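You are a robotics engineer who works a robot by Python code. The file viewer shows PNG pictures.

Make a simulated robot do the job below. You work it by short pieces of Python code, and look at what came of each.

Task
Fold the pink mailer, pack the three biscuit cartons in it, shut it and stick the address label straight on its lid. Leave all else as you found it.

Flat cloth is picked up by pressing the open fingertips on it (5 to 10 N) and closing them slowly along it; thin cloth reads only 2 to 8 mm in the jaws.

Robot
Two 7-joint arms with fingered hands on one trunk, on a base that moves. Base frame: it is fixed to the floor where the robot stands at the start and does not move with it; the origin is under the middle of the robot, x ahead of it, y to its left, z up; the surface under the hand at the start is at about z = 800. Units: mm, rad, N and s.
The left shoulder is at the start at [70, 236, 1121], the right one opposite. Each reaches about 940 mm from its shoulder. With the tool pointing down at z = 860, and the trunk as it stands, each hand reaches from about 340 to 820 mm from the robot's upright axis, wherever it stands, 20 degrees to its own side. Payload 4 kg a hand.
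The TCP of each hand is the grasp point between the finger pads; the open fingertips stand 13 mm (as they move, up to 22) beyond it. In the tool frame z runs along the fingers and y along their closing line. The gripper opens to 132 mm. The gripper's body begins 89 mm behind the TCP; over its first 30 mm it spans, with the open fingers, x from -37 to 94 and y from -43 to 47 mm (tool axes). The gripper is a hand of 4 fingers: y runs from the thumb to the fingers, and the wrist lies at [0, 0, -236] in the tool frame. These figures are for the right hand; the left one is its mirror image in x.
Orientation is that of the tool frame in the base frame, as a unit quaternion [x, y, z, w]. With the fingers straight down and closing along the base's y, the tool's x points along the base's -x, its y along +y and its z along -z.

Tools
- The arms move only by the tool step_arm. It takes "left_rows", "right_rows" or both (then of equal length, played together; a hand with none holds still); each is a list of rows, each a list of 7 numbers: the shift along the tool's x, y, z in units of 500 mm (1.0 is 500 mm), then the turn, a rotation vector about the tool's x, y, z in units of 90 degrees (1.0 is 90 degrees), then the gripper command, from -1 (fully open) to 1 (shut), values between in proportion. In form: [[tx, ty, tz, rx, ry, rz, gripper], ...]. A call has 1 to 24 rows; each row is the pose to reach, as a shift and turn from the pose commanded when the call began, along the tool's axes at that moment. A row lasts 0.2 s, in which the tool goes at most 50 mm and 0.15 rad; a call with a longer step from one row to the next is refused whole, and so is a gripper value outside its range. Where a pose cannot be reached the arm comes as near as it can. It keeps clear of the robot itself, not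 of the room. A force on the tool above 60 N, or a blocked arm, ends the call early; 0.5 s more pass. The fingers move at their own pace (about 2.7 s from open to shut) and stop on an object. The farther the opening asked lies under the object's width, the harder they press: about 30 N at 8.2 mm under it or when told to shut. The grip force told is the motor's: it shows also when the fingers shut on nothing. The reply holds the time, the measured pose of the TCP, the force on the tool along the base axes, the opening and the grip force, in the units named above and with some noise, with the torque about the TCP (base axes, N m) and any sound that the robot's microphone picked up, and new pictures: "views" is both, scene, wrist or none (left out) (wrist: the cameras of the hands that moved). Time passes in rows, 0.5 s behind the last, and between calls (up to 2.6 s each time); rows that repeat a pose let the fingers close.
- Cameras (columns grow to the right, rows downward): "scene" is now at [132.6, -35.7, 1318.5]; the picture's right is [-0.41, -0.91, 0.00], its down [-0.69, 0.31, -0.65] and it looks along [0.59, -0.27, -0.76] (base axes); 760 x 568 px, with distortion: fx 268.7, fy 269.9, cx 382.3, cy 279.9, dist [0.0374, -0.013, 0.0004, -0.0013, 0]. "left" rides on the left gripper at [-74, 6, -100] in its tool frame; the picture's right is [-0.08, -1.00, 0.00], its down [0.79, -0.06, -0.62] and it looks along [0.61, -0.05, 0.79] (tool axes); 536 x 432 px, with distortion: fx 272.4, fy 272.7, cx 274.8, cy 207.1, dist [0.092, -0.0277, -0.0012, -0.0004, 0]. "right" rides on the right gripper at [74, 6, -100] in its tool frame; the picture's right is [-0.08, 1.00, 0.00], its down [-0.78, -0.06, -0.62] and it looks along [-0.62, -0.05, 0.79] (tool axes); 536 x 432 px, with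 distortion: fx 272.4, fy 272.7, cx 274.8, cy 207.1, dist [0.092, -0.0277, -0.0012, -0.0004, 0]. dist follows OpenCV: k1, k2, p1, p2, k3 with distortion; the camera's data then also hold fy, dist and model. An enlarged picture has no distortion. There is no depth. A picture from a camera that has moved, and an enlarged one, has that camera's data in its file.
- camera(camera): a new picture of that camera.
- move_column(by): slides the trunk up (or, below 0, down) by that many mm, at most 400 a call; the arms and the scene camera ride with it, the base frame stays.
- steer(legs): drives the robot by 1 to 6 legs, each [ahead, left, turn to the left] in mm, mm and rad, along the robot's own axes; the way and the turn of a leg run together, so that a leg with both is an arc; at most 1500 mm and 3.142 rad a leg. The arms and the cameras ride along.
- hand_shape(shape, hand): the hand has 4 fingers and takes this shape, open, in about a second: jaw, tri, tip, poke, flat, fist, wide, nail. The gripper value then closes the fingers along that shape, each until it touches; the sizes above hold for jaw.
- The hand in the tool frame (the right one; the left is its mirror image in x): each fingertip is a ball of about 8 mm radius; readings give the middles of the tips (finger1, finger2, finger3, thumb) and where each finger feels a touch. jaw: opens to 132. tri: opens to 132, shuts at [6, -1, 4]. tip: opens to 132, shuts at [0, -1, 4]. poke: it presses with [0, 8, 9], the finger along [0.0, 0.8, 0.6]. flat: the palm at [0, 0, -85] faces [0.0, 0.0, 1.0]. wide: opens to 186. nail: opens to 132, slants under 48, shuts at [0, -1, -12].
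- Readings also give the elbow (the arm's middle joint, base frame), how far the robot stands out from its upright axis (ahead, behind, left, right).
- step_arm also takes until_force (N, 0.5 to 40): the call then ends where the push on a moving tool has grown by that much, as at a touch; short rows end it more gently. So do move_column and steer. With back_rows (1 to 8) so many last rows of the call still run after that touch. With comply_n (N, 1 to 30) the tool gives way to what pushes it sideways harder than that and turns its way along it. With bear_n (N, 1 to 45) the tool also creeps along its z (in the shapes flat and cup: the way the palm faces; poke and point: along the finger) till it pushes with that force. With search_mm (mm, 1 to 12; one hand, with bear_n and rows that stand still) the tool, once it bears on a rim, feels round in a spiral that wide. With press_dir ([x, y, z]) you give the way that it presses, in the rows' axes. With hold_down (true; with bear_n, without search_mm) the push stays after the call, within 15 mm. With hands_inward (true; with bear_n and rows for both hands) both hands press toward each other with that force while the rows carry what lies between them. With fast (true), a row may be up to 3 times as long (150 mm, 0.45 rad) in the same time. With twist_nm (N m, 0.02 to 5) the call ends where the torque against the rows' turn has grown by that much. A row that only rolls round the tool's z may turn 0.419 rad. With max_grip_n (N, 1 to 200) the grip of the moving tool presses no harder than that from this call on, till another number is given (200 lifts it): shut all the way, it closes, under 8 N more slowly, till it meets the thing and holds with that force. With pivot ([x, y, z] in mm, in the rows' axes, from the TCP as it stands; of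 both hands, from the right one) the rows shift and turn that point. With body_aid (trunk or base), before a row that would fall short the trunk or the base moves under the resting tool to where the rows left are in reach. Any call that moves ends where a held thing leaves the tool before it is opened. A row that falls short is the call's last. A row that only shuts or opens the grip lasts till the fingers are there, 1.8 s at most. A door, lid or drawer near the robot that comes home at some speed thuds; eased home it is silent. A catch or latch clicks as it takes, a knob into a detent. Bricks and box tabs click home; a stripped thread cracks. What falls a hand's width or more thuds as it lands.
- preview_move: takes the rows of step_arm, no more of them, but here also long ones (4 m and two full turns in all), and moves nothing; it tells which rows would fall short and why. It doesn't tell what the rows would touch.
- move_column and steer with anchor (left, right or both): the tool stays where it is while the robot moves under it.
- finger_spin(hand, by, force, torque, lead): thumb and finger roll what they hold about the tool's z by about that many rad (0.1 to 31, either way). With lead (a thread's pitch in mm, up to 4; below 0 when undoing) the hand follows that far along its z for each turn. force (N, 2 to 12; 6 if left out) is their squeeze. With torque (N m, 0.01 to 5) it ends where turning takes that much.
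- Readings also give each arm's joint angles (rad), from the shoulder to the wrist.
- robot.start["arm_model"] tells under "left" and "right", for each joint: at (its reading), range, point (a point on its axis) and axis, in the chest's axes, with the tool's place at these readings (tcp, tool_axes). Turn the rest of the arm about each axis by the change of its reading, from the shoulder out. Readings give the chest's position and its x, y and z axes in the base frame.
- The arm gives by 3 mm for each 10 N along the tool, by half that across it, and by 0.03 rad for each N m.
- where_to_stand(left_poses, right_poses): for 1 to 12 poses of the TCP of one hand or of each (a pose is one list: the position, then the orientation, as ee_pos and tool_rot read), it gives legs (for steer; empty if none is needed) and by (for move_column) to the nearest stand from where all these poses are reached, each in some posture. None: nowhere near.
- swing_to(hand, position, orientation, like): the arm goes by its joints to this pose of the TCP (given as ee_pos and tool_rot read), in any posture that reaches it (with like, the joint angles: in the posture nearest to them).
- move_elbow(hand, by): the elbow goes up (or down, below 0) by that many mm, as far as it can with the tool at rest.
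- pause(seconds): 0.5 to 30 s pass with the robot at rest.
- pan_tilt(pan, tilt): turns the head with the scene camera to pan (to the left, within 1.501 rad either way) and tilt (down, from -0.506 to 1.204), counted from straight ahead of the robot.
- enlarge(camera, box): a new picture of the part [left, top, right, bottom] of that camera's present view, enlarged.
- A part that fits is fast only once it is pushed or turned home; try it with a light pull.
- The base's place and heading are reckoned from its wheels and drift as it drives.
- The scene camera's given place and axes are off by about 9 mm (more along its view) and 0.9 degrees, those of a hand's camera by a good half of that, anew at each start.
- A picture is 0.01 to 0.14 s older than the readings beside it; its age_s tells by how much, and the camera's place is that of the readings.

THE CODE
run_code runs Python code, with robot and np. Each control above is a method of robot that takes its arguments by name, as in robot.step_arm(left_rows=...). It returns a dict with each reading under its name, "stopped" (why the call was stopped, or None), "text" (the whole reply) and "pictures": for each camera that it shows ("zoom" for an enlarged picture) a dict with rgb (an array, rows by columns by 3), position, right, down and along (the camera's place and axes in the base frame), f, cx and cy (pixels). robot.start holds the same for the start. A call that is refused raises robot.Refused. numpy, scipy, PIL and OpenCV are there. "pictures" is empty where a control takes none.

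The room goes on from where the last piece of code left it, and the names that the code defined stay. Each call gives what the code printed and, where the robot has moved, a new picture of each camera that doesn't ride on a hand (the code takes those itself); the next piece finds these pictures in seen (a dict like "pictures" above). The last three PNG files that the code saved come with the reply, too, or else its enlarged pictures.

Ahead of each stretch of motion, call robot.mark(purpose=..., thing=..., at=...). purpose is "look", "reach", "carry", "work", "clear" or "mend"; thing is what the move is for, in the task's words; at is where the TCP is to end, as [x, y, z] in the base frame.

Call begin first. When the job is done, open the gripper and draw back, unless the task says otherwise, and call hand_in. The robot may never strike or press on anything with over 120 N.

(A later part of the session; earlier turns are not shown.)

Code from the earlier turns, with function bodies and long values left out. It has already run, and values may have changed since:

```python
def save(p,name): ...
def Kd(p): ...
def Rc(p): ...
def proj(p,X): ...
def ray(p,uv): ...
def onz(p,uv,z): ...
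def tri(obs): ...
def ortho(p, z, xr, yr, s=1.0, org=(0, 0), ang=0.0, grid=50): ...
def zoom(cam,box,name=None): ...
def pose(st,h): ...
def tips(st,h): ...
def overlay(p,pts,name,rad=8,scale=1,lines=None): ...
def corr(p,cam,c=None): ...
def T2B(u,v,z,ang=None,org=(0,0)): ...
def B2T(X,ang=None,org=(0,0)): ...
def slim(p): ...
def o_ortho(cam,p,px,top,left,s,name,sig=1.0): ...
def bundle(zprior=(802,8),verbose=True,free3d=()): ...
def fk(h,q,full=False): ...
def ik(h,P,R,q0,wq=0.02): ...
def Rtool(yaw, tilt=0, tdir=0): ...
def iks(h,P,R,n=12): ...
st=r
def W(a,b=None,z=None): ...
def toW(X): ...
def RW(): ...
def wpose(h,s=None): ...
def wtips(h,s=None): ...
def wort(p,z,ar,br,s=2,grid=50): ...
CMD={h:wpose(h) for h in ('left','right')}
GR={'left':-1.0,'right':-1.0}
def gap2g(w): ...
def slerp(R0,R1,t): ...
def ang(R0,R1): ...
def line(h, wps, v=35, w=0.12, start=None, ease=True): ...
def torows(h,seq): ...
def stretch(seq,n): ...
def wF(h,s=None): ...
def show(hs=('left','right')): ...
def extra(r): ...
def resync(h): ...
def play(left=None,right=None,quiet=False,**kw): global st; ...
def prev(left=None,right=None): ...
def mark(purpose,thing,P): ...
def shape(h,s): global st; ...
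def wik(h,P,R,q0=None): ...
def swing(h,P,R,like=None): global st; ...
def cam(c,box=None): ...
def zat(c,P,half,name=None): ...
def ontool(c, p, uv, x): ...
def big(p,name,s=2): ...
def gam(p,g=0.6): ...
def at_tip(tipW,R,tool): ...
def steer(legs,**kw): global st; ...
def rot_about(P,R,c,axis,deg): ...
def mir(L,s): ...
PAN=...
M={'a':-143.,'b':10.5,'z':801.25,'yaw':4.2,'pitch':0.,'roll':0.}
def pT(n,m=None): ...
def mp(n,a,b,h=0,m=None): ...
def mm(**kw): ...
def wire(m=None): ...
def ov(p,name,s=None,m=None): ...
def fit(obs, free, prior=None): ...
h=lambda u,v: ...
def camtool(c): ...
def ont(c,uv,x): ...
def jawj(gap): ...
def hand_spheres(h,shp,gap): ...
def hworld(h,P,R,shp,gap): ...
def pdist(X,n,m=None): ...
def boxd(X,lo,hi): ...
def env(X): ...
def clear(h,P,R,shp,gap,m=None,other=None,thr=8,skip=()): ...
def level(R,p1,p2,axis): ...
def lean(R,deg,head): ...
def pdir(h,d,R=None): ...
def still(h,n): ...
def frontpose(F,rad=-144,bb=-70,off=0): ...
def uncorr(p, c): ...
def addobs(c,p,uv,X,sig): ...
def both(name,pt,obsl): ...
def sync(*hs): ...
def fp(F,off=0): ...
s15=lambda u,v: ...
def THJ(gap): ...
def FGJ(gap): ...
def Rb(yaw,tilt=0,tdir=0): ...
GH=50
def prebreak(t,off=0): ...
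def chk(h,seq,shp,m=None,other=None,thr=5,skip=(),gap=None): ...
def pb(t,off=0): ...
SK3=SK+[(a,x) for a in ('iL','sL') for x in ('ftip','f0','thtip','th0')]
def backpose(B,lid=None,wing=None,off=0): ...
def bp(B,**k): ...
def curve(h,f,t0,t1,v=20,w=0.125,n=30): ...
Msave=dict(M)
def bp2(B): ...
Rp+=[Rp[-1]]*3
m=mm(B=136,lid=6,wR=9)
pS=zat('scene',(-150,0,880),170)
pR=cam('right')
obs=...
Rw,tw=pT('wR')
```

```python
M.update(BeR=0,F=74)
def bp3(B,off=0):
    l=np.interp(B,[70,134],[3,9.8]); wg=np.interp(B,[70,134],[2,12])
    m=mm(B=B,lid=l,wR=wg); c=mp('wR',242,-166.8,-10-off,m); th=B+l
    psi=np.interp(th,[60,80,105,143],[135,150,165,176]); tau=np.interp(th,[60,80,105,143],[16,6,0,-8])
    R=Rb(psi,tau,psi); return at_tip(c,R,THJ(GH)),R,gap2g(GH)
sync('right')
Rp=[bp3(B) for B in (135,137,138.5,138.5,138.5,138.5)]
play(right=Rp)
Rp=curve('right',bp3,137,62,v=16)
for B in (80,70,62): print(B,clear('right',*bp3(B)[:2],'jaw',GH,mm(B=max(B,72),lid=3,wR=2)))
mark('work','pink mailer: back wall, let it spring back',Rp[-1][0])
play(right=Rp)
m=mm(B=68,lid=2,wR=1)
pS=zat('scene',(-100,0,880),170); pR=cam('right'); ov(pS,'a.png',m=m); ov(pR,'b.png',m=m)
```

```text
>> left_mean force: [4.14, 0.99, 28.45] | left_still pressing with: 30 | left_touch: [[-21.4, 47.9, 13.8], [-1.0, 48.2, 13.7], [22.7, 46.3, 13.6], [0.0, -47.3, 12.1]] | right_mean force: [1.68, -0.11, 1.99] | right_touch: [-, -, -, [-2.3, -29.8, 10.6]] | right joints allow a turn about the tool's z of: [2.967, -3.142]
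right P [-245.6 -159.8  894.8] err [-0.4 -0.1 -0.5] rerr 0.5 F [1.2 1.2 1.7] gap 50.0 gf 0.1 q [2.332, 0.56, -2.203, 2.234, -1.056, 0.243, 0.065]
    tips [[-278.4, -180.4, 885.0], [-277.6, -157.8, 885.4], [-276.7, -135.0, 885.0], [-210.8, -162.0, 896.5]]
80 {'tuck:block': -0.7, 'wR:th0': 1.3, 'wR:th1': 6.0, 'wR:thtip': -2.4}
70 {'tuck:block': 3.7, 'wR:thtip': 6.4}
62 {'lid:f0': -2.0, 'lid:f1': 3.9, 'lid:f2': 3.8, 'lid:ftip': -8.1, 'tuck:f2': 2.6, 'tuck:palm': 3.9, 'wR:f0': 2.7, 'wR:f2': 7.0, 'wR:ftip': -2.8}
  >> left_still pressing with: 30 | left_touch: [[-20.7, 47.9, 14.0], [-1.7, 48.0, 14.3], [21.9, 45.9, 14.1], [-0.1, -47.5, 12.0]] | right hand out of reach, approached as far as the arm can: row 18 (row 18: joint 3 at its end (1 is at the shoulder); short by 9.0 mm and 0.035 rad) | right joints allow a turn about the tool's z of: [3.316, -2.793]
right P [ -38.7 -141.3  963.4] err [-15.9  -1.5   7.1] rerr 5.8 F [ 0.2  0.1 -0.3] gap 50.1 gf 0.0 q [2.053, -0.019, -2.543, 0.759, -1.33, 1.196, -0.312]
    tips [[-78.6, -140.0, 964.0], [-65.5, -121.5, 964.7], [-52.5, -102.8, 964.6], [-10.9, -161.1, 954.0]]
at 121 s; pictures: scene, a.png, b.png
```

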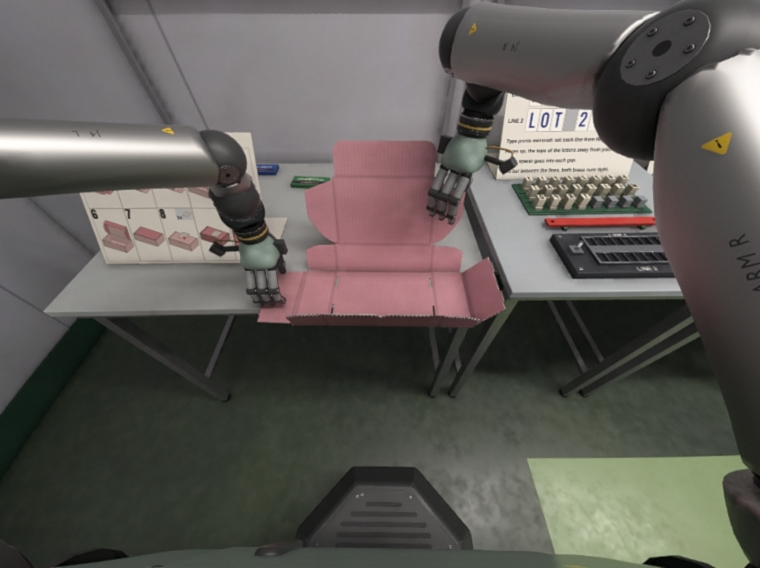

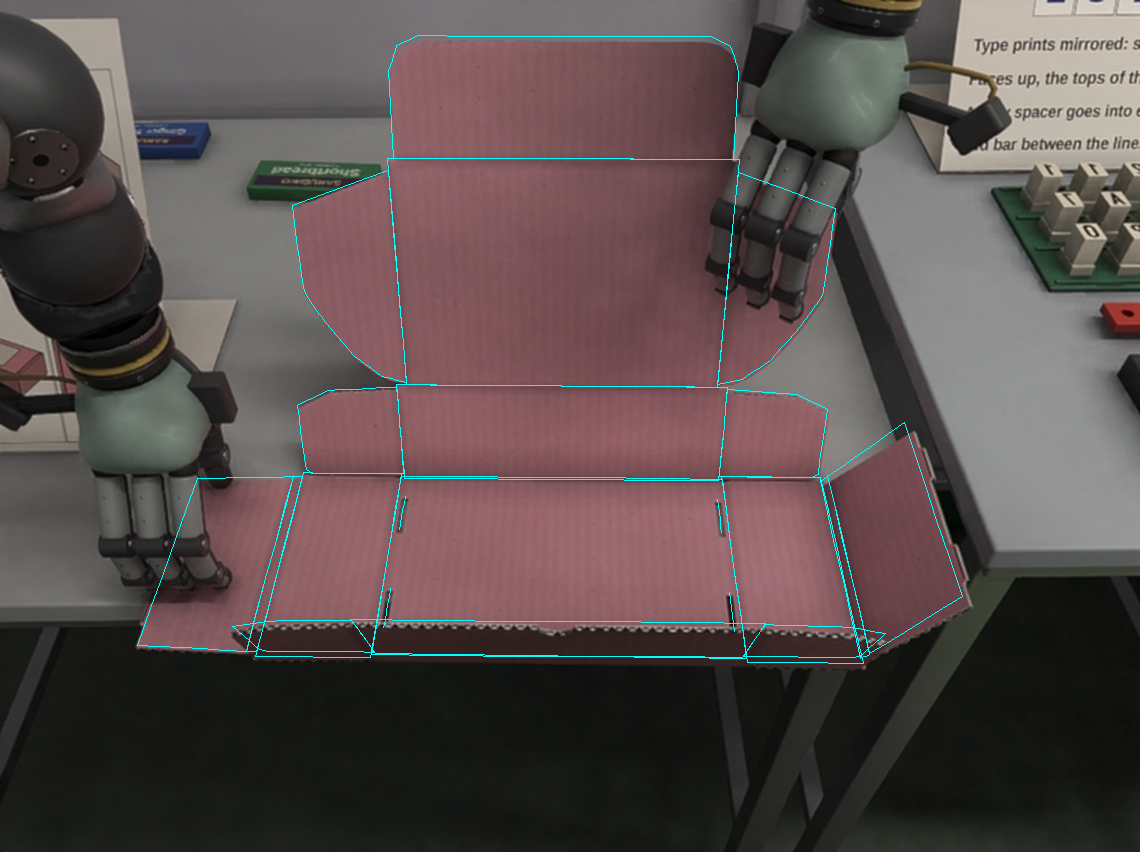

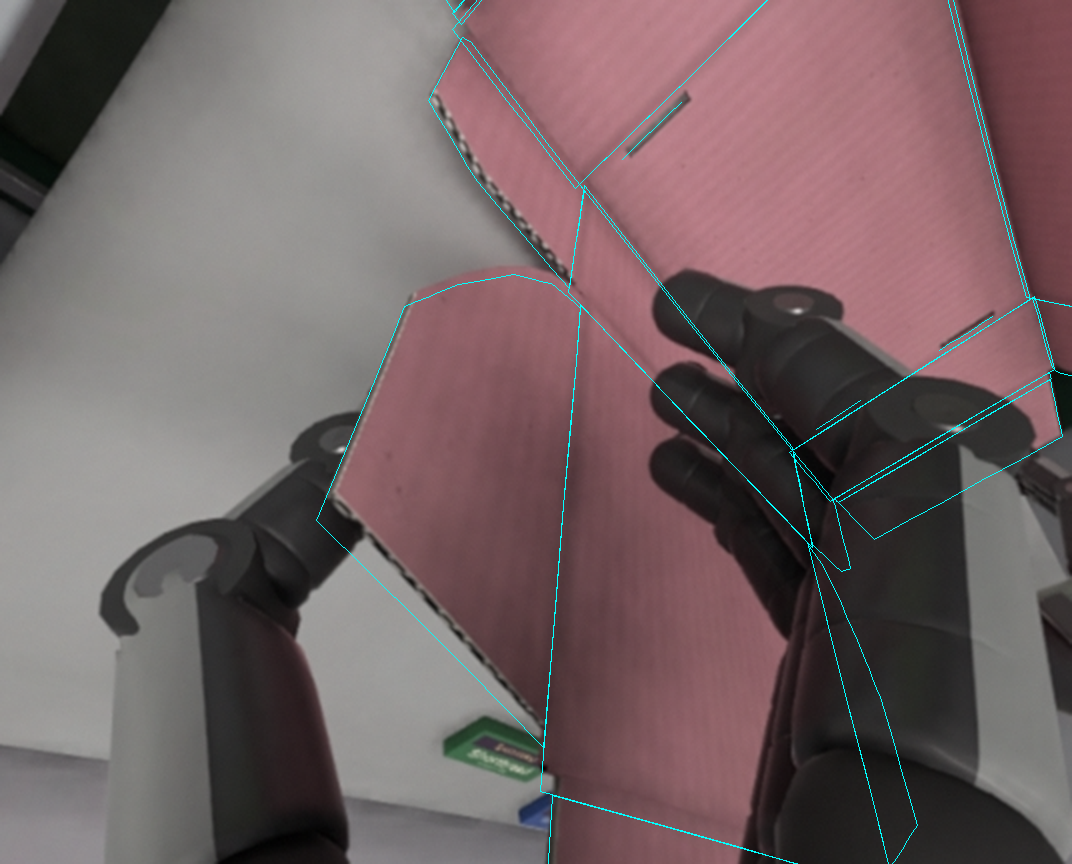

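```python
import re
def cmdpose(h):
    out=[]
    for d in ([0,0,0],[1.5,0,0],[0,1.5,0]):
        t=robot.preview_move(**{h+'_rows':[d+[0,0,0,GR[h]]]})['text']
        l=[x for x in t.split('\n') if 'fingertips at the last pose' in x][0]
        out.append(np.array(eval(l[l.index('[['):])))
    ex=(out[1]-out[0]).mean(0)/750; ey=(out[2]-out[0]).mean(0)/750
    u,s,vt=np.linalg.svd(np.c_[ex,ey,np.cross(ex,ey)]); R=u@vt
    P=(out[0]-np.array(st[h+'_fingertips'])@R.T).mean(0)
    return toW(P),RW().T@R
for h_ in ('left','right'):
    P,R=cmdpose(h_); Pm,Rm=wpose(h_); print(h_,P,Pm,CMD[h_][0],np.degrees(ang(R,Rm)),np.degrees(ang(R,CMD[h_][1])))
M.update(B=68,lid=2,wR=1)
obs=[(pS,s15(403,515),'base',42,117),(pS,s15(387,609),'base',-42,117),(pS,s15(720,518),'base',42,-117),(pS,s15(731,614),'base',-42,-117),(pS,s15(293,207),'wL',280,178),(pS,s15(388,160),'lid',309.5,112.5),(pS,s15(298,406),'BeL',137,194.5),(pS,s15(827,410),'BeR',137,-194.5),(pS,s15(233,632),'FeL',-137,194.5),(pS,s15(884,641),'FeR',-137,-194.5),(pS,s15(913,433),'iR',74,-278),(pS,s15(969,607),'iR',-74,-278),
 (pR,h(657,125),'base',42,-117),(pR,h(415,296),'wR',222,-178),(pR,h(339,494),'wR',280,-178),(pR,h(436,93),'BeR',137,-194.5),(pR,h(582,296),'lid',156,-112.5)]
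fit(obs,['a','b','yaw','B','lid','wR','F','sR'])
```

```text
left [-137.3  261.   801.8] [-135.9  259.9  815.8] [-135.7  261.   806.6] 1.249671871272371 1.4656818305818449
right [ -41.6 -140.1  962.8] [ -38.7 -141.3  963.4] [ -22.8 -139.8  956.3] 0.20942934743049862 5.619162172688731
{'a': -158.6, 'b': 5.8, 'yaw': -0.4, 'B': 66.8, 'lid': 5.0, 'wR': 1.6, 'F': 72.3, 'sR': 44.6}
res mm [-0.6 -0.5 -0.6  0.4  0.   0.8  0.4  0.9 -0.6 -0.1 -0.3  0.2  0.1 -0.1  1.4  2.  -1.5 -0.9  1.1  0.5  0.4 -1.6  0.8 -0.2 -0.3  0.6  0.2 -0.9 -0.3  1.2 -1.1
 -0.2  0.3  3. ]
at 121 s; pictures: scene
```

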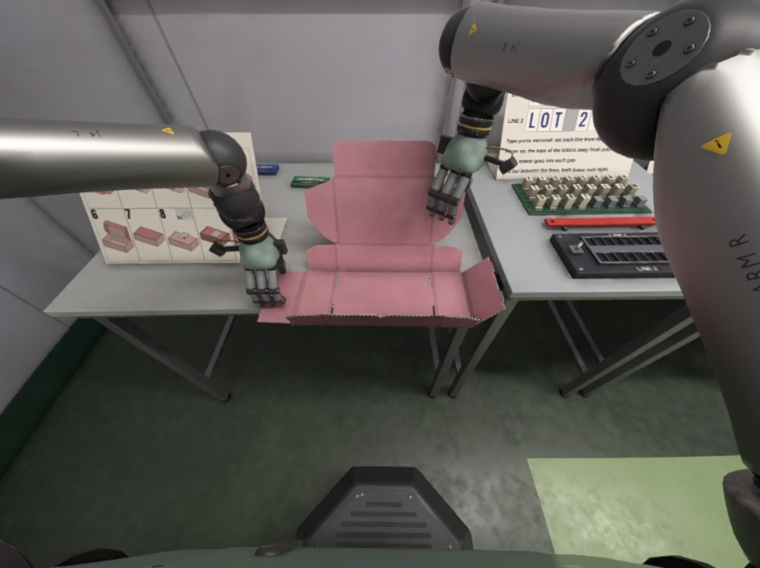

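```python
def resync(h): CMD[h]=cmdpose(h)
resync('left'); resync('right')
Rh=lean(Rb(-90),0.6,-90); Ph=mp('base',2,95); Ph[2]=815.5
SKL=[(a,b) for a in ('base','table','oL','oR') for b in ('ftip','thtip','f0','th0')]
print(clear('left',Ph,Rh,'jaw',132,M,thr=15,skip=SKL),clear('left',Ph,Rh,'jaw',132,mm(B=90,F=92),thr=15,skip=SKL))
def mind(h,P,R,gap,m,other,contact):
    X,r,N=hworld(h,P,R,'jaw',gap); best=(1e9,'')
    D={n:pdist(X,n,m) for n in PAN}; D.update(env(X))
    if other is not None:
        X2,r2,_=hworld(*other); D['hand']=(np.linalg.norm(X[:,None]-X2[None],axis=2)-r2[None]).min(1)-10
    for n,d in D.items():
        d=d-r
        if n==contact: d=np.where(N=='thtip',99,np.where(N=='th0',d+14,d))
        i=d.argmin()
        if d[i]<best[0]: best=(round(float(d[i]),1),n+':'+N[i])
    return best
def earpose(e,phi,psi,tau,gap,r=40,s=57,off=0,m0=None):
    m=dict(m0 or M); m[e]=phi; sa=1 if e[0]=='B' else -1; sb=1 if e[2]=='L' else -1
    c=mp(e,sa*(78.5+r),sb*(119.5+s),-9.5-off,m); R=Rb(psi,tau,psi); return at_tip(c,R,THJ(gap)),R,m
for e in ('BeR','FeR'):
  for gap in (70,110):
    for phi in (-8,30,60,90,135):
        res=[]
        for psi in range(50,141,15):
            for tau in (35,45,55,65):
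                P,R,m=earpose(e,max(phi,0),psi,tau,gap,off=8 if phi<0 else 0); res.append(mind('right',P,R,gap,m,('left',Ph,Rh,'jaw',132),e)+(psi,tau))
        res.sort(key=lambda x:-x[0]); print(e,gap,phi,res[:4])
```

```text
{} {'lid:block': -0.9, 'tuck:wrist': 11.0, 'wL:block': 5.2}
BeR 70 -8 [(-6.9, 'wR:f1', 80, 65), (-7.3, 'wR:f1', 95, 65), (-8.3, 'wR:f2', 140, 55), (-8.5, 'wR:ftip', 80, 55)]
BeR 70 30 [(15.7, 'BeR:th1', 110, 55), (12.8, 'BeR:th1', 110, 45), (11.8, 'iR:th1', 110, 65), (11.0, 'wR:f2', 125, 65)]
BeR 70 60 [(23.1, 'BeR:th1', 110, 55), (22.0, 'iR:th1', 110, 65), (21.2, 'BeR:th1', 95, 55), (19.6, 'iR:th1', 95, 65)]
BeR 70 90 [(24.3, 'BeR:th0', 95, 65), (24.2, 'BeR:th0', 80, 65), (24.0, 'BeR:th0', 95, 55), (23.9, 'BeR:th0', 80, 55)]
BeR 70 135 [(24.2, 'BeR:th0', 50, 65), (23.8, 'BeR:th0', 65, 65), (22.8, 'lid:ftip', 65, 55), (22.6, 'BeR:th1', 80, 55)]
BeR 110 -8 [(-7.4, 'wR:f2', 140, 65), (-7.6, 'wR:f1', 95, 65), (-8.4, 'wR:f2', 95, 55), (-8.8, 'lid:ftip', 95, 45)]
BeR 110 30 [(15.2, 'wR:f2', 125, 65), (13.3, 'BeR:th1', 110, 65), (10.5, 'wR:palm', 125, 55), (10.2, 'BeR:th1', 110, 55)]
BeR 110 60 [(20.5, 'BeR:th1', 110, 65), (18.8, 'BeR:th1', 95, 65), (17.6, 'BeR:th1', 110, 55), (16.0, 'BeR:th1', 95, 55)]
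BeR 110 90 [(23.2, 'BeR:th1', 95, 65), (22.9, 'BeR:th1', 80, 65), (21.0, 'BeR:th1', 95, 55), (20.9, 'BeR:th1', 65, 65)]
BeR 110 135 [(24.0, 'BeR:th0', 50, 65), (23.6, 'BeR:th0', 65, 65), (23.2, 'BeR:th1', 65, 55), (21.4, 'BeR:th1', 80, 65)]
FeR 70 -8 [(22.7, 'FeR:th1', 50, 65), (20.5, 'FeR:th1', 50, 55), (17.9, 'FeR:th1', 50, 45), (17.6, 'FeR:th1', 65, 65)]
FeR 70 30 [(22.9, 'iR:th1', 50, 65), (21.0, 'FeR:th1', 50, 55), (18.1, 'FeR:th1', 50, 45), (16.9, 'iR:th1', 65, 55)]
FeR 70 60 [(23.9, 'FeR:th0', 50, 65), (23.5, 'FeR:th0', 65, 55), (23.3, 'FeR:th0', 50, 55), (22.5, 'FeR:th1', 80, 55)]
FeR 70 90 [(24.3, 'FeR:th0', 95, 65), (24.2, 'FeR:th0', 80, 65), (24.0, 'FeR:th0', 95, 55), (23.9, 'FeR:th0', 80, 55)]
FeR 70 135 [(24.3, 'FeR:th0', 125, 55), (24.3, 'FeR:th0', 140, 55), (24.2, 'FeR:th0', 125, 65), (24.1, 'FeR:th0', 140, 45)]
FeR 110 -8 [(18.4, 'FeR:th1', 50, 65), (15.8, 'FeR:th1', 50, 55), (13.6, 'FeR:th1', 65, 65), (12.9, 'FeR:th1', 50, 45)]
FeR 110 30 [(18.4, 'FeR:th1', 50, 65), (15.6, 'FeR:th1', 65, 65), (15.3, 'FeR:th1', 50, 55), (12.7, 'FeR:th1', 65, 55)]
FeR 110 60 [(21.3, 'FeR:th1', 65, 65), (20.9, 'FeR:th1', 50, 65), (20.1, 'FeR:th1', 80, 65), (18.6, 'FeR:th1', 65, 55)]
FeR 110 90 [(23.2, 'FeR:th1', 95, 65), (22.9, 'FeR:th1', 80, 65), (21.8, 'FeR:th1', 110, 65), (21.0, 'FeR:th1', 95, 55)]
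FeR 110 135 [(23.9, 'FeR:th0', 125, 65), (23.6, 'FeR:th1', 140, 55), (23.5, 'FeR:th1', 125, 55), (22.9, 'FeR:th1', 110, 65)]
at 121 s; pictures: scene
```

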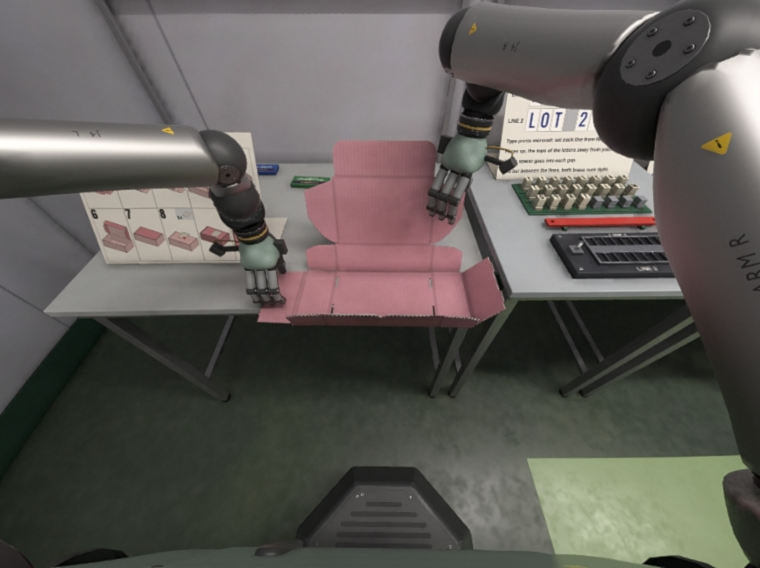

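```python
def earpose(e,phi,yaw,tau,tdir,gap,r=40,s=57,off=0,m0=None):
    m=dict(m0 or M); m[e]=phi; sa=1 if e[0]=='B' else -1; sb=1 if e[2]=='L' else -1
    c=mp(e,sa*(78.5+r),sb*(119.5+s),-9.5-off,m); R=Rb(yaw,tau,tdir); return at_tip(c,R,THJ(gap)),R,m
import itertools,time
t0=time.time(); res=[]
for gap,yaw,tau,tdir in itertools.product((30,60,90),(120,140,160,180),(35,45,55,65),(70,85,100,115)):
    d=[]
    for phi,off,Bv in ((0,8,67),(15,0,78),(45,0,72),(90,0,67)):
        P,R,m=earpose('BeR',phi,yaw,tau,tdir,gap,off=off,m0=mm(B=Bv)); d.append(mind('right',P,R,gap,m,None,'BeR'))
        if d[-1][0]<3: break
    res.append((min(d),len(d),gap,yaw,tau,tdir,[x[0] for x in d]))
res.sort(key=lambda x:(-x[1],-x[0][0]))
for r_ in res[:14]: print(r_)
print(time.time()-t0)
```

```text
((18.9, 'BeR:th1'), 4, 60, 160, 55, 115, [19.5, 18.9, 23.1, 19.0])
((17.8, 'BeR:th1'), 4, 60, 140, 55, 115, [17.8, 17.8, 21.8, 21.5])
((16.7, 'BeR:th1'), 4, 60, 160, 45, 115, [16.8, 16.7, 20.3, 17.2])
((15.8, 'iR:th1'), 4, 60, 140, 65, 115, [20.8, 19.3, 15.8, 22.3])
((15.7, 'BeR:th1'), 4, 30, 160, 35, 100, [15.8, 15.7, 18.9, 16.2])
((15.7, 'BeR:ftip'), 4, 30, 160, 45, 115, [15.7, 20.6, 21.0, 16.6])
((15.2, 'BeR:th1'), 4, 90, 140, 65, 115, [15.9, 15.2, 21.4, 21.3])
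((15.1, 'iR:cam'), 4, 30, 160, 45, 100, [17.5, 17.5, 21.7, 15.1])
((15.1, 'wR:palm'), 4, 60, 140, 45, 115, [15.1, 15.2, 15.3, 19.9])
((14.2, 'BeR:th1'), 4, 60, 140, 55, 100, [14.5, 14.2, 17.9, 23.2])
((13.8, 'iR:cam'), 4, 90, 160, 65, 115, [16.4, 15.7, 20.2, 13.8])
((13.7, 'BeR:th1'), 4, 90, 160, 55, 115, [13.8, 13.7, 19.0, 18.7])
((13.2, 'BeR:th1'), 4, 90, 140, 55, 115, [13.3, 13.2, 19.2, 19.8])
((12.6, 'BeR:th1'), 4, 60, 160, 45, 100, [12.6, 13.1, 18.6, 19.2])
6.3850624561309814
at 121 s; pictures: none, as the robot has not moved
```

```python
GE=56
def bear(phi,off=0,e='BeR',m0=None):
    s=1 if e[2]=='R' else -1
    yaw=np.interp(phi,[0,45,135],[152,145,100]); tdir=np.interp(phi,[0,45,135],[112,108,85])
    P,R,m=earpose(e,phi,s*yaw,53,s*tdir,GE,off=off,m0=m0); return P,R,gap2g(GE)
def fear(phi,off=0,e='FeR',m0=None):
    s=1 if e[2]=='R' else -1
    yaw=np.interp(phi,[0,30,135],[60,62,105])
    P,R,m=earpose(e,phi,s*yaw,55,s*yaw,GE,off=off,m0=m0); return P,R,gap2g(GE)
Ph=mp('base',-4,95); Ph[2]=815.5
P,R,g=bear(0,10)
P0,R0_=CMD['right']
Rp=line('right',[(P0+[-2,-52,2],),(P+[2,-48,42],R,g),(P+[2,-34,4],),(P,)],v=25)
Lp=line('left',[((-137,260,835),),((-150,200,850),Rb(-150)),(Ph+[0,0,22],Rh,-1),(Ph+[0,0,3],)],v=25)
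print(len(Rp),len(Lp)); chk('right',Rp,'jaw',thr=6); chk('left',Lp,'jaw',skip=SKL+SK3)
q=None
for phi in (0,30,60,90,115,135):
    P_,R_,g=bear(phi); q,e,mg,el=wik('right',P_,R_,q); print(phi,P_,q,round(e,1),round(mg,2),mind('right',P_,R_,GE,mm(BeR=phi),('left',Ph,Rh,'jaw',132),'BeR'))
for phi in (0,30,60,90,115,135):
    P_,R_,g=fear(phi); q,e,mg,el=wik('right',P_,R_,q); print(phi,P_,q,round(e,1),round(mg,2),mind('right',P_,R_,GE,mm(BeR=75,FeR=phi),('left',Ph,Rh,'jaw',132),'FeR'))
prev(left=Lp,right=Rp)
```

```text
15 18
  right 0 [ -42.2 -155.7  963.4] {'wR:th0': 5.0, 'wR:thtip': 1.9}
0 [ -84.9 -167.2  859.9] [ 1.7  0.5 -2.2  1.  -0.9  1.3 -0.3] 0.0 0.38 (10.7, 'BeR:th1')
30 [-111.2 -162.   872.3] [ 1.7  0.7 -2.   1.2 -0.9  1.1 -0.2] 0.0 0.52 (19.3, 'BeR:th1')
60 [-130.6 -140.4  883.3] [ 1.7  0.8 -1.8  1.4 -0.9  0.9  0. ] 0.0 0.54 (23.4, 'BeR:th0')
90 [-136.1 -108.   890.1] [ 1.5  0.9 -1.6  1.6 -0.9  0.7  0.4] 0.0 0.59 (23.8, 'BeR:th0')
115 [-129.1  -80.2  890.9] [ 1.5  0.9 -1.5  1.7 -0.8  0.5  0.6] 0.0 0.64 (23.1, 'BeR:th0')
135 [-116.2  -60.8  888.2] [ 1.4  0.9 -1.5  1.7 -0.8  0.4  0.8] 0.0 0.66 (20.1, 'BeR:th1')
0 [-250.2 -154.   869.9] [ 0.5  1.4 -0.8  2.4 -0.5 -0.   1.3] 0.0 0.12 (11.2, 'FeR:th1')
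30 [-222.4 -151.   878.9] [ 0.6  1.3 -0.7  2.3 -0.7  0.   1.3] 0.0 0.22 (16.4, 'iR:th1')
60 [-202.8 -132.3  886.4] [ 1.   1.2 -1.1  2.1 -0.8  0.3  1.2] 0.0 0.4 (20.7, 'iR:th1')
90 [-194.7 -104.5  890.1] [ 1.3  1.1 -1.3  2.  -0.8  0.4  1. ] 0.0 0.56 (24.4, 'FeR:th0')
115 [-199.1  -79.6  889.7] [ 1.4  1.  -1.5  1.8 -0.8  0.6  0.9] 0.0 0.63 (24.2, 'FeR:th0')
135 [-209.8  -61.9  887.1] [ 1.5  0.9 -1.6  1.8 -0.9  0.7  0.8] 0.0 0.61 (23.4, 'FeR:th0')
every row is in reach
left fingertips at the last pose, as now bent (base frame): [[236.0, -287.0, 814.0], [257.0, -296.0, 814.0], [279.0, -302.0, 814.0], [291.0, -207.0, 814.0]]
right fingertips at the last pose, as now bent (base frame): [[220.0, -524.0, 861.0], [238.0, -514.0, 873.0], [255.0, -505.0, 886.0], [282.0, -547.0, 833.0]]
at 121 s; pictures: scene
```

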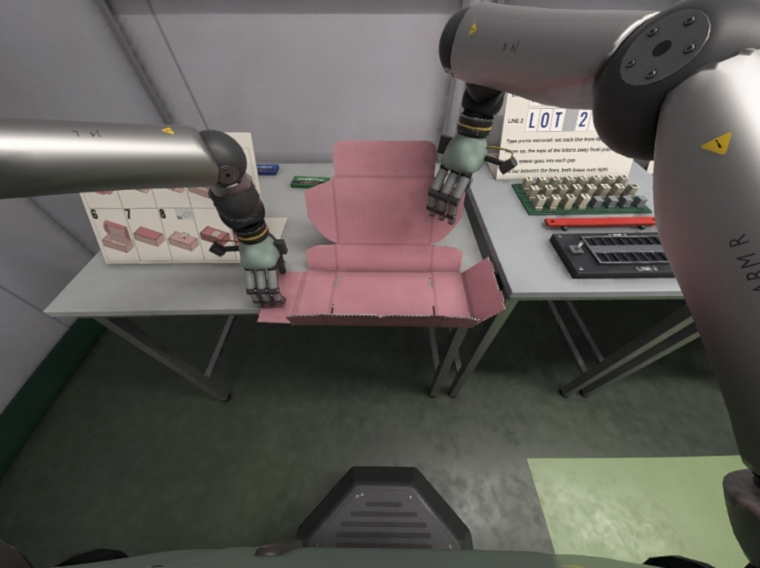

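```python
def hold(h,n,thing='pink mailer: hold its base down',dz=-5,rows=5):
    mark('work',thing,CMD[h][0])
    r=play(**{h:[(CMD[h][0]+[0,0,dz],CMD[h][1],GR[h])]*rows},bear_n=n,hold_down=True,press_dir=pdir(h,(0,0,-1)),quiet=True); return r
mark('reach','pink mailer: back right ear',P)
play(left=Lp,right=Rp)
hold('left',26,dz=-7); show()
pS=zat('scene',(-100,-50,850),150); pR=cam('right'); ov(pS,'a.png'); ov(pR,'b.png')
```

```text
>> left joints allow a turn about the tool's z of: [4.538, -1.745] | right joints allow a turn about the tool's z of: [4.014, -3.665]
left P [-162.3   98.7  818.9] err [-0.5 -2.1  0.4] rerr 0.4 F [0.2 0.3 0.4] gap 132.1 gf 0.1 q [1.876, 0.393, -1.969, 1.696, -1.244, 0.25, 1.279]
    tips [[-186.1, 24.9, 815.7], [-163.1, 24.1, 815.3], [-139.7, 24.0, 814.9], [-161.2, 174.2, 814.1]]
right P [ -76.2 -169.9  855.8] err [-0.5 -2.7 -0.2] rerr 0.3 F [-0.1 -0.3 -0.2] gap 54.7 gf 0.0 q [1.702, 0.471, -2.168, 0.862, -1.012, 1.347, -0.459]
    tips [[-117.9, -174.8, 863.0], [-104.4, -159.3, 874.3], [-91.8, -144.1, 885.5], [-48.4, -174.8, 831.1]]
  >> left_mean force: [-2.03, 1.89, 24.98] | left_still pressing with: 26 | left_touch: [[-23.2, 74.7, 10.9], [0.2, 74.7, 11.3], [23.7, 74.6, 10.8], [-0.7, -79.4, 9.4]] | right_mean force: [-0.11, -0.14, 0.26] | left joints allow a turn about the tool's z of: [4.538, -1.745]
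left P [-160.8  100.   813.1] err [ 1.4  0.3 11.8] rerr 0.2 F [-3.4  0.8 27. ] gap 131.3 gf 0.0 q [1.861, 0.387, -1.972, 1.684, -1.241, 0.234, 1.274]
    tips [[-184.4, 26.0, 808.6], [-161.3, 24.7, 808.6], [-139.0, 25.2, 809.0], [-160.2, 178.1, 809.5]]
right P [ -78.3 -168.6  856.6] err [-2.5 -1.3  0.6] rerr 0.2 F [0.3 0.  0. ] gap 54.7 gf 0.0 q [1.698, 0.463, -2.175, 0.85, -1.007, 1.356, -0.456]
    tips [[-119.9, -173.4, 863.6], [-106.5, -157.9, 875.1], [-93.9, -142.8, 886.3], [-50.4, -173.5, 832.0]]
at 127 s; pictures: scene, a.png, b.png
```

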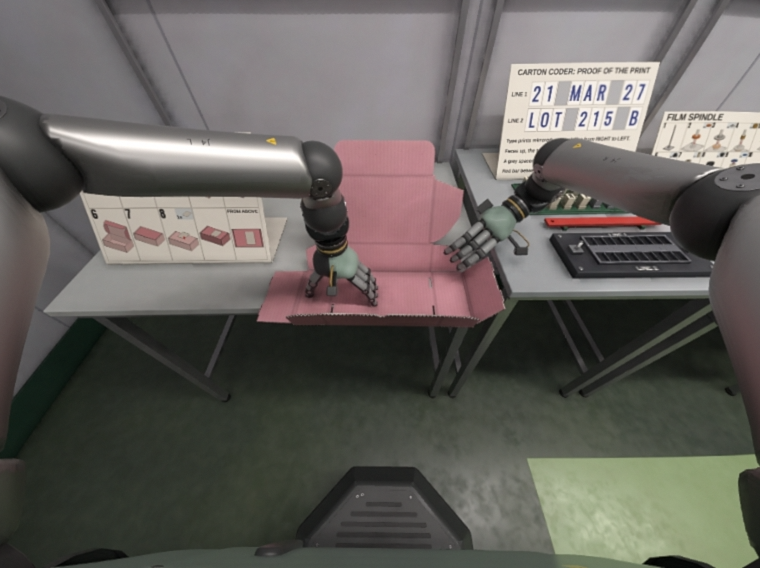

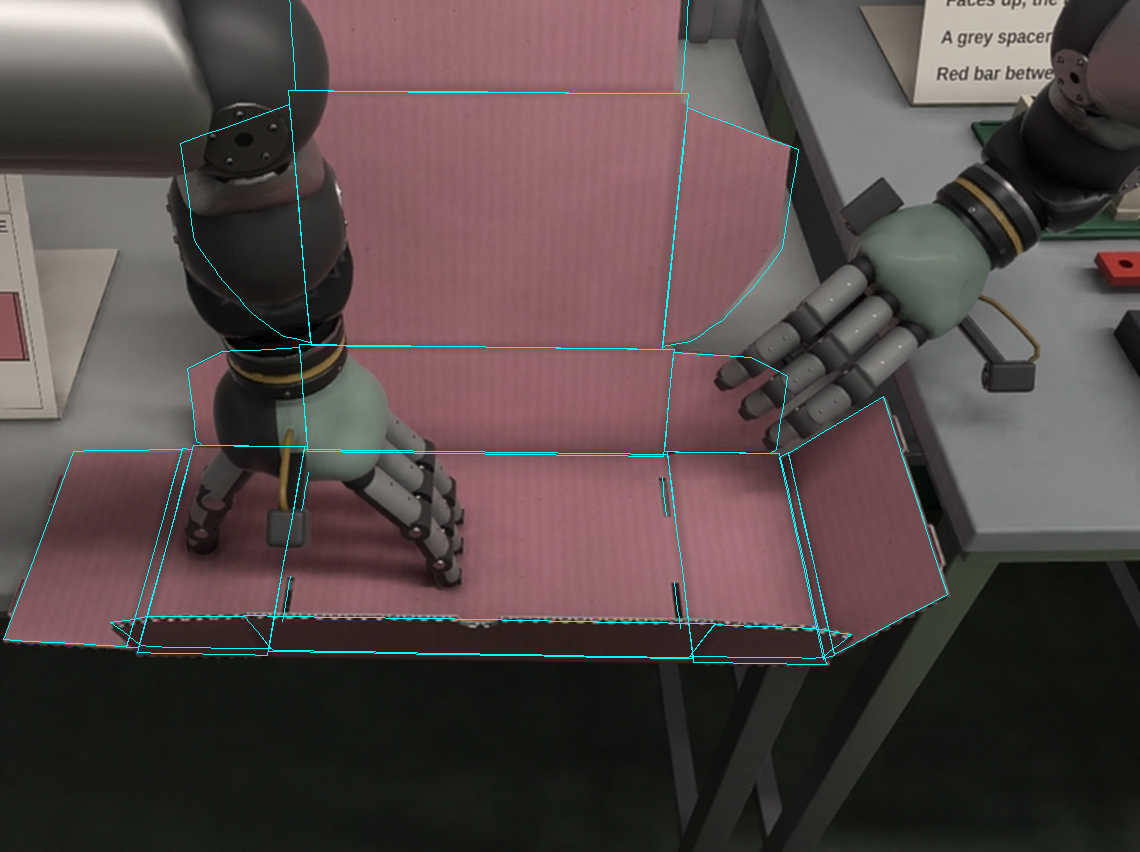

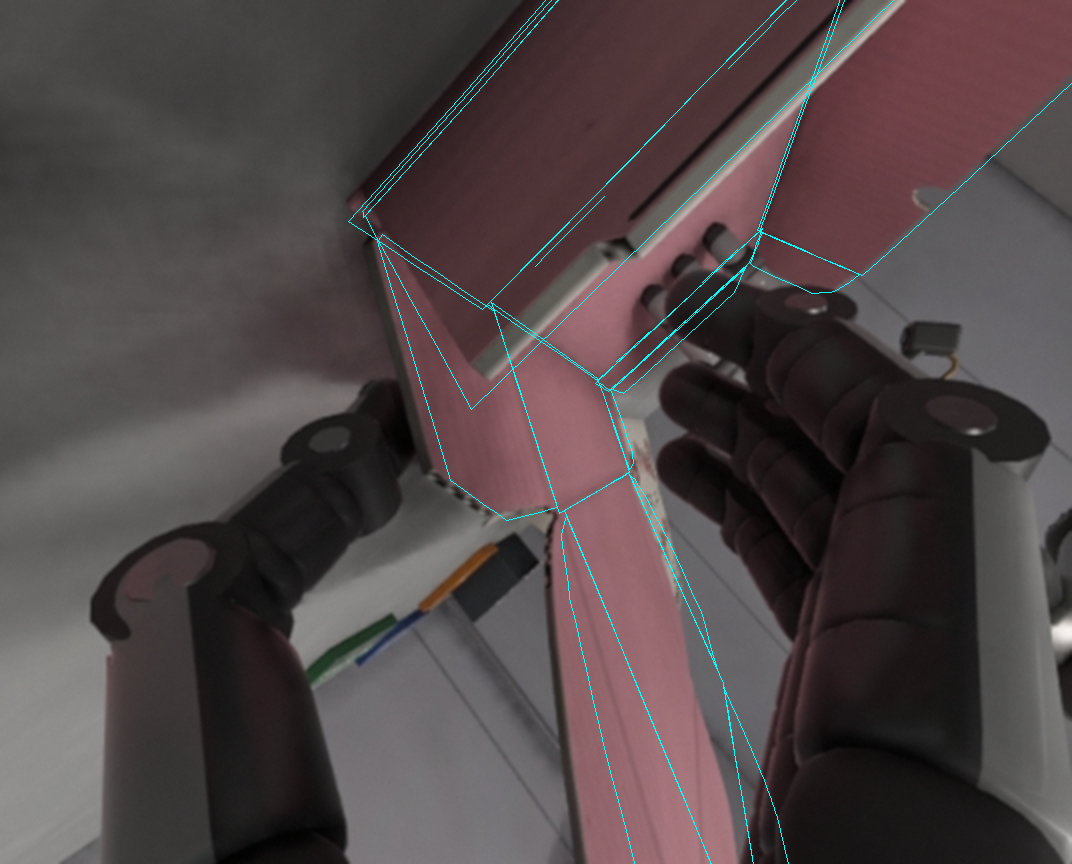

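```python
mark('work','pink mailer: back right ear',bear(135)[0])
Rp=curve('right',bear,0,85,v=9)
play(right=Rp)
m=mm(BeR=85)
pS=zat('scene',(-100,-50,850),150); pR=cam('right'); ov(pS,'a.png',m=m); ov(pR,'b.png',m=m)
```

```text
>> left_still pressing with: 26 | left_touch: [[-23.3, 74.9, 10.6], [0.5, 73.8, 10.3], [22.2, 74.2, 10.8], [-0.9, -76.4, 9.7]] | right_touch: [-, -, -, [-3.2, -31.6, 10.0]] | right joints allow a turn about the tool's z of: [2.793, -3.84]
right P [-135.  -113.7  889.1] err [ 1.2  0.  -0.3] rerr 0.4 F [1.  0.1 0.7] gap 54.7 gf 0.0 q [1.475, 0.871, -1.497, 1.55, -0.99, 0.7, 0.278]
    tips [[-173.5, -102.7, 903.2], [-153.5, -93.2, 911.2], [-134.5, -83.9, 919.2], [-116.9, -127.9, 861.3]]
at 132 s; pictures: scene, a.png, b.png
```

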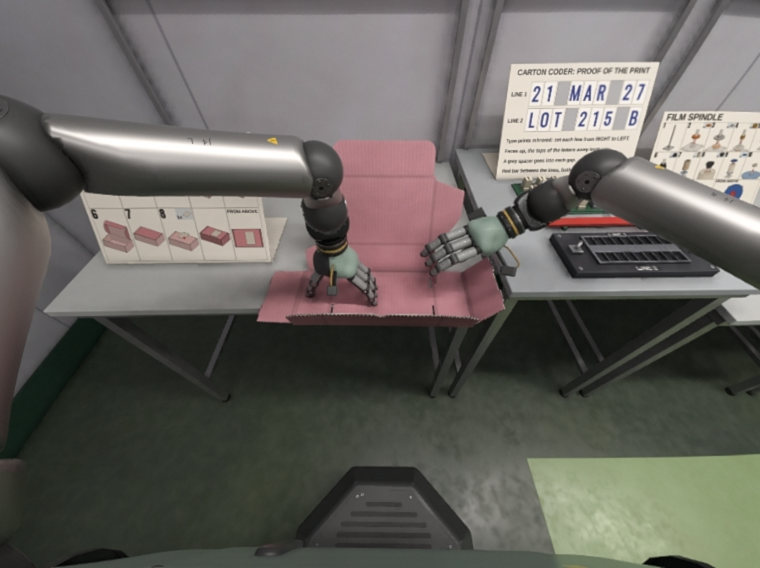

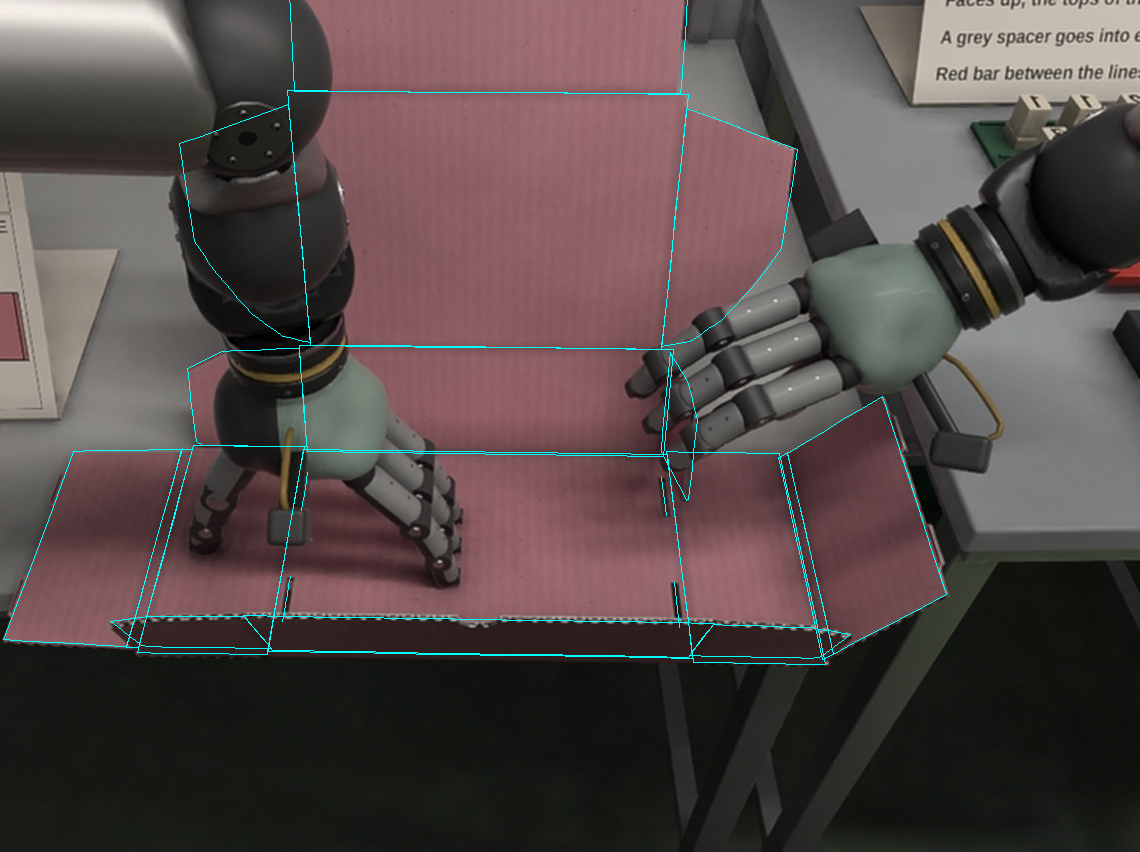

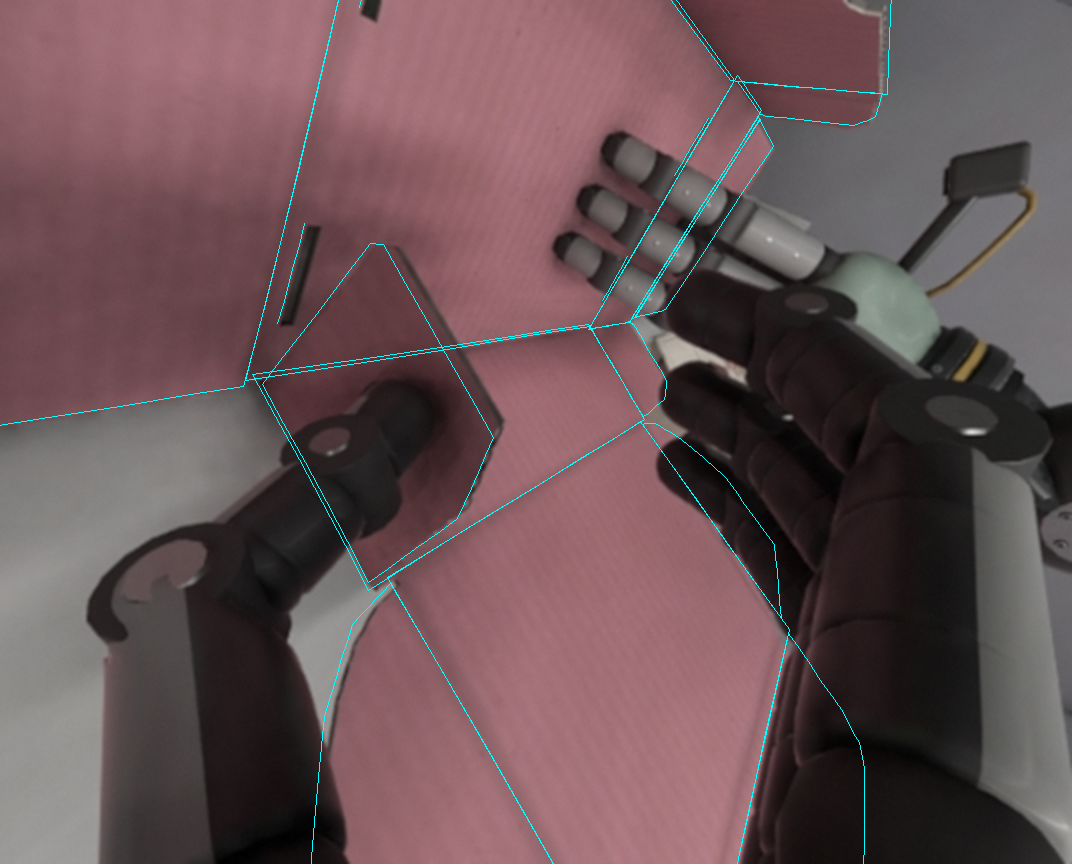

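```python
Rp=curve('right',bear,88,141,v=10); Rp+=[Rp[-1]]*2
play(right=Rp)
pR=cam('right'); ov(pR,'a.png',m=mm(BeR=138))
Rp=line('right',[bear(t) for t in (130,115,100,85,70,60)],v=14,w=0.14)
play(right=Rp,quiet=True)
m=mm(BeR=77)
pS=zat('scene',(-100,-50,850),150); pR=cam('right'); ov(pS,'c.png',m=m); ov(pR,'b.png',m=m)
```

```text
>> left_mean force: [-2.14, 2.74, 26.6] | left_still pressing with: 26 | left_touch: [[-22.6, 75.3, 10.7], [-0.5, 73.9, 11.0], [22.7, 73.5, 10.1], [-0.5, -77.9, 10.3]] | right_mean force: [-0.58, -0.01, 0.37] | right_touch: [-, -, -, [-5.8, -41.5, 13.8]] | right joints allow a turn about the tool's z of: [2.443, -4.189]
right P [-112.5  -53.9  887.4] err [0.2 2.1 0.6] rerr 0.2 F [ 0.4 -0.4  0.4] gap 54.9 gf 0.1 q [1.353, 0.827, -1.358, 1.669, -0.871, 0.401, 0.766]
    tips [[-142.2, -30.7, 907.1], [-119.2, -28.8, 911.4], [-97.1, -26.7, 915.9], [-104.3, -74.0, 857.2]]
  >> left_still pressing with: 26 | left_touch: [[-22.9, 73.6, 11.0], [-0.4, 74.2, 10.9], [22.8, 74.2, 11.3], [-0.6, -75.5, 10.2]] | right joints allow a turn about the tool's z of: [3.142, -3.491]
at 136 s; pictures: scene, a.png, c.png, b.png
```

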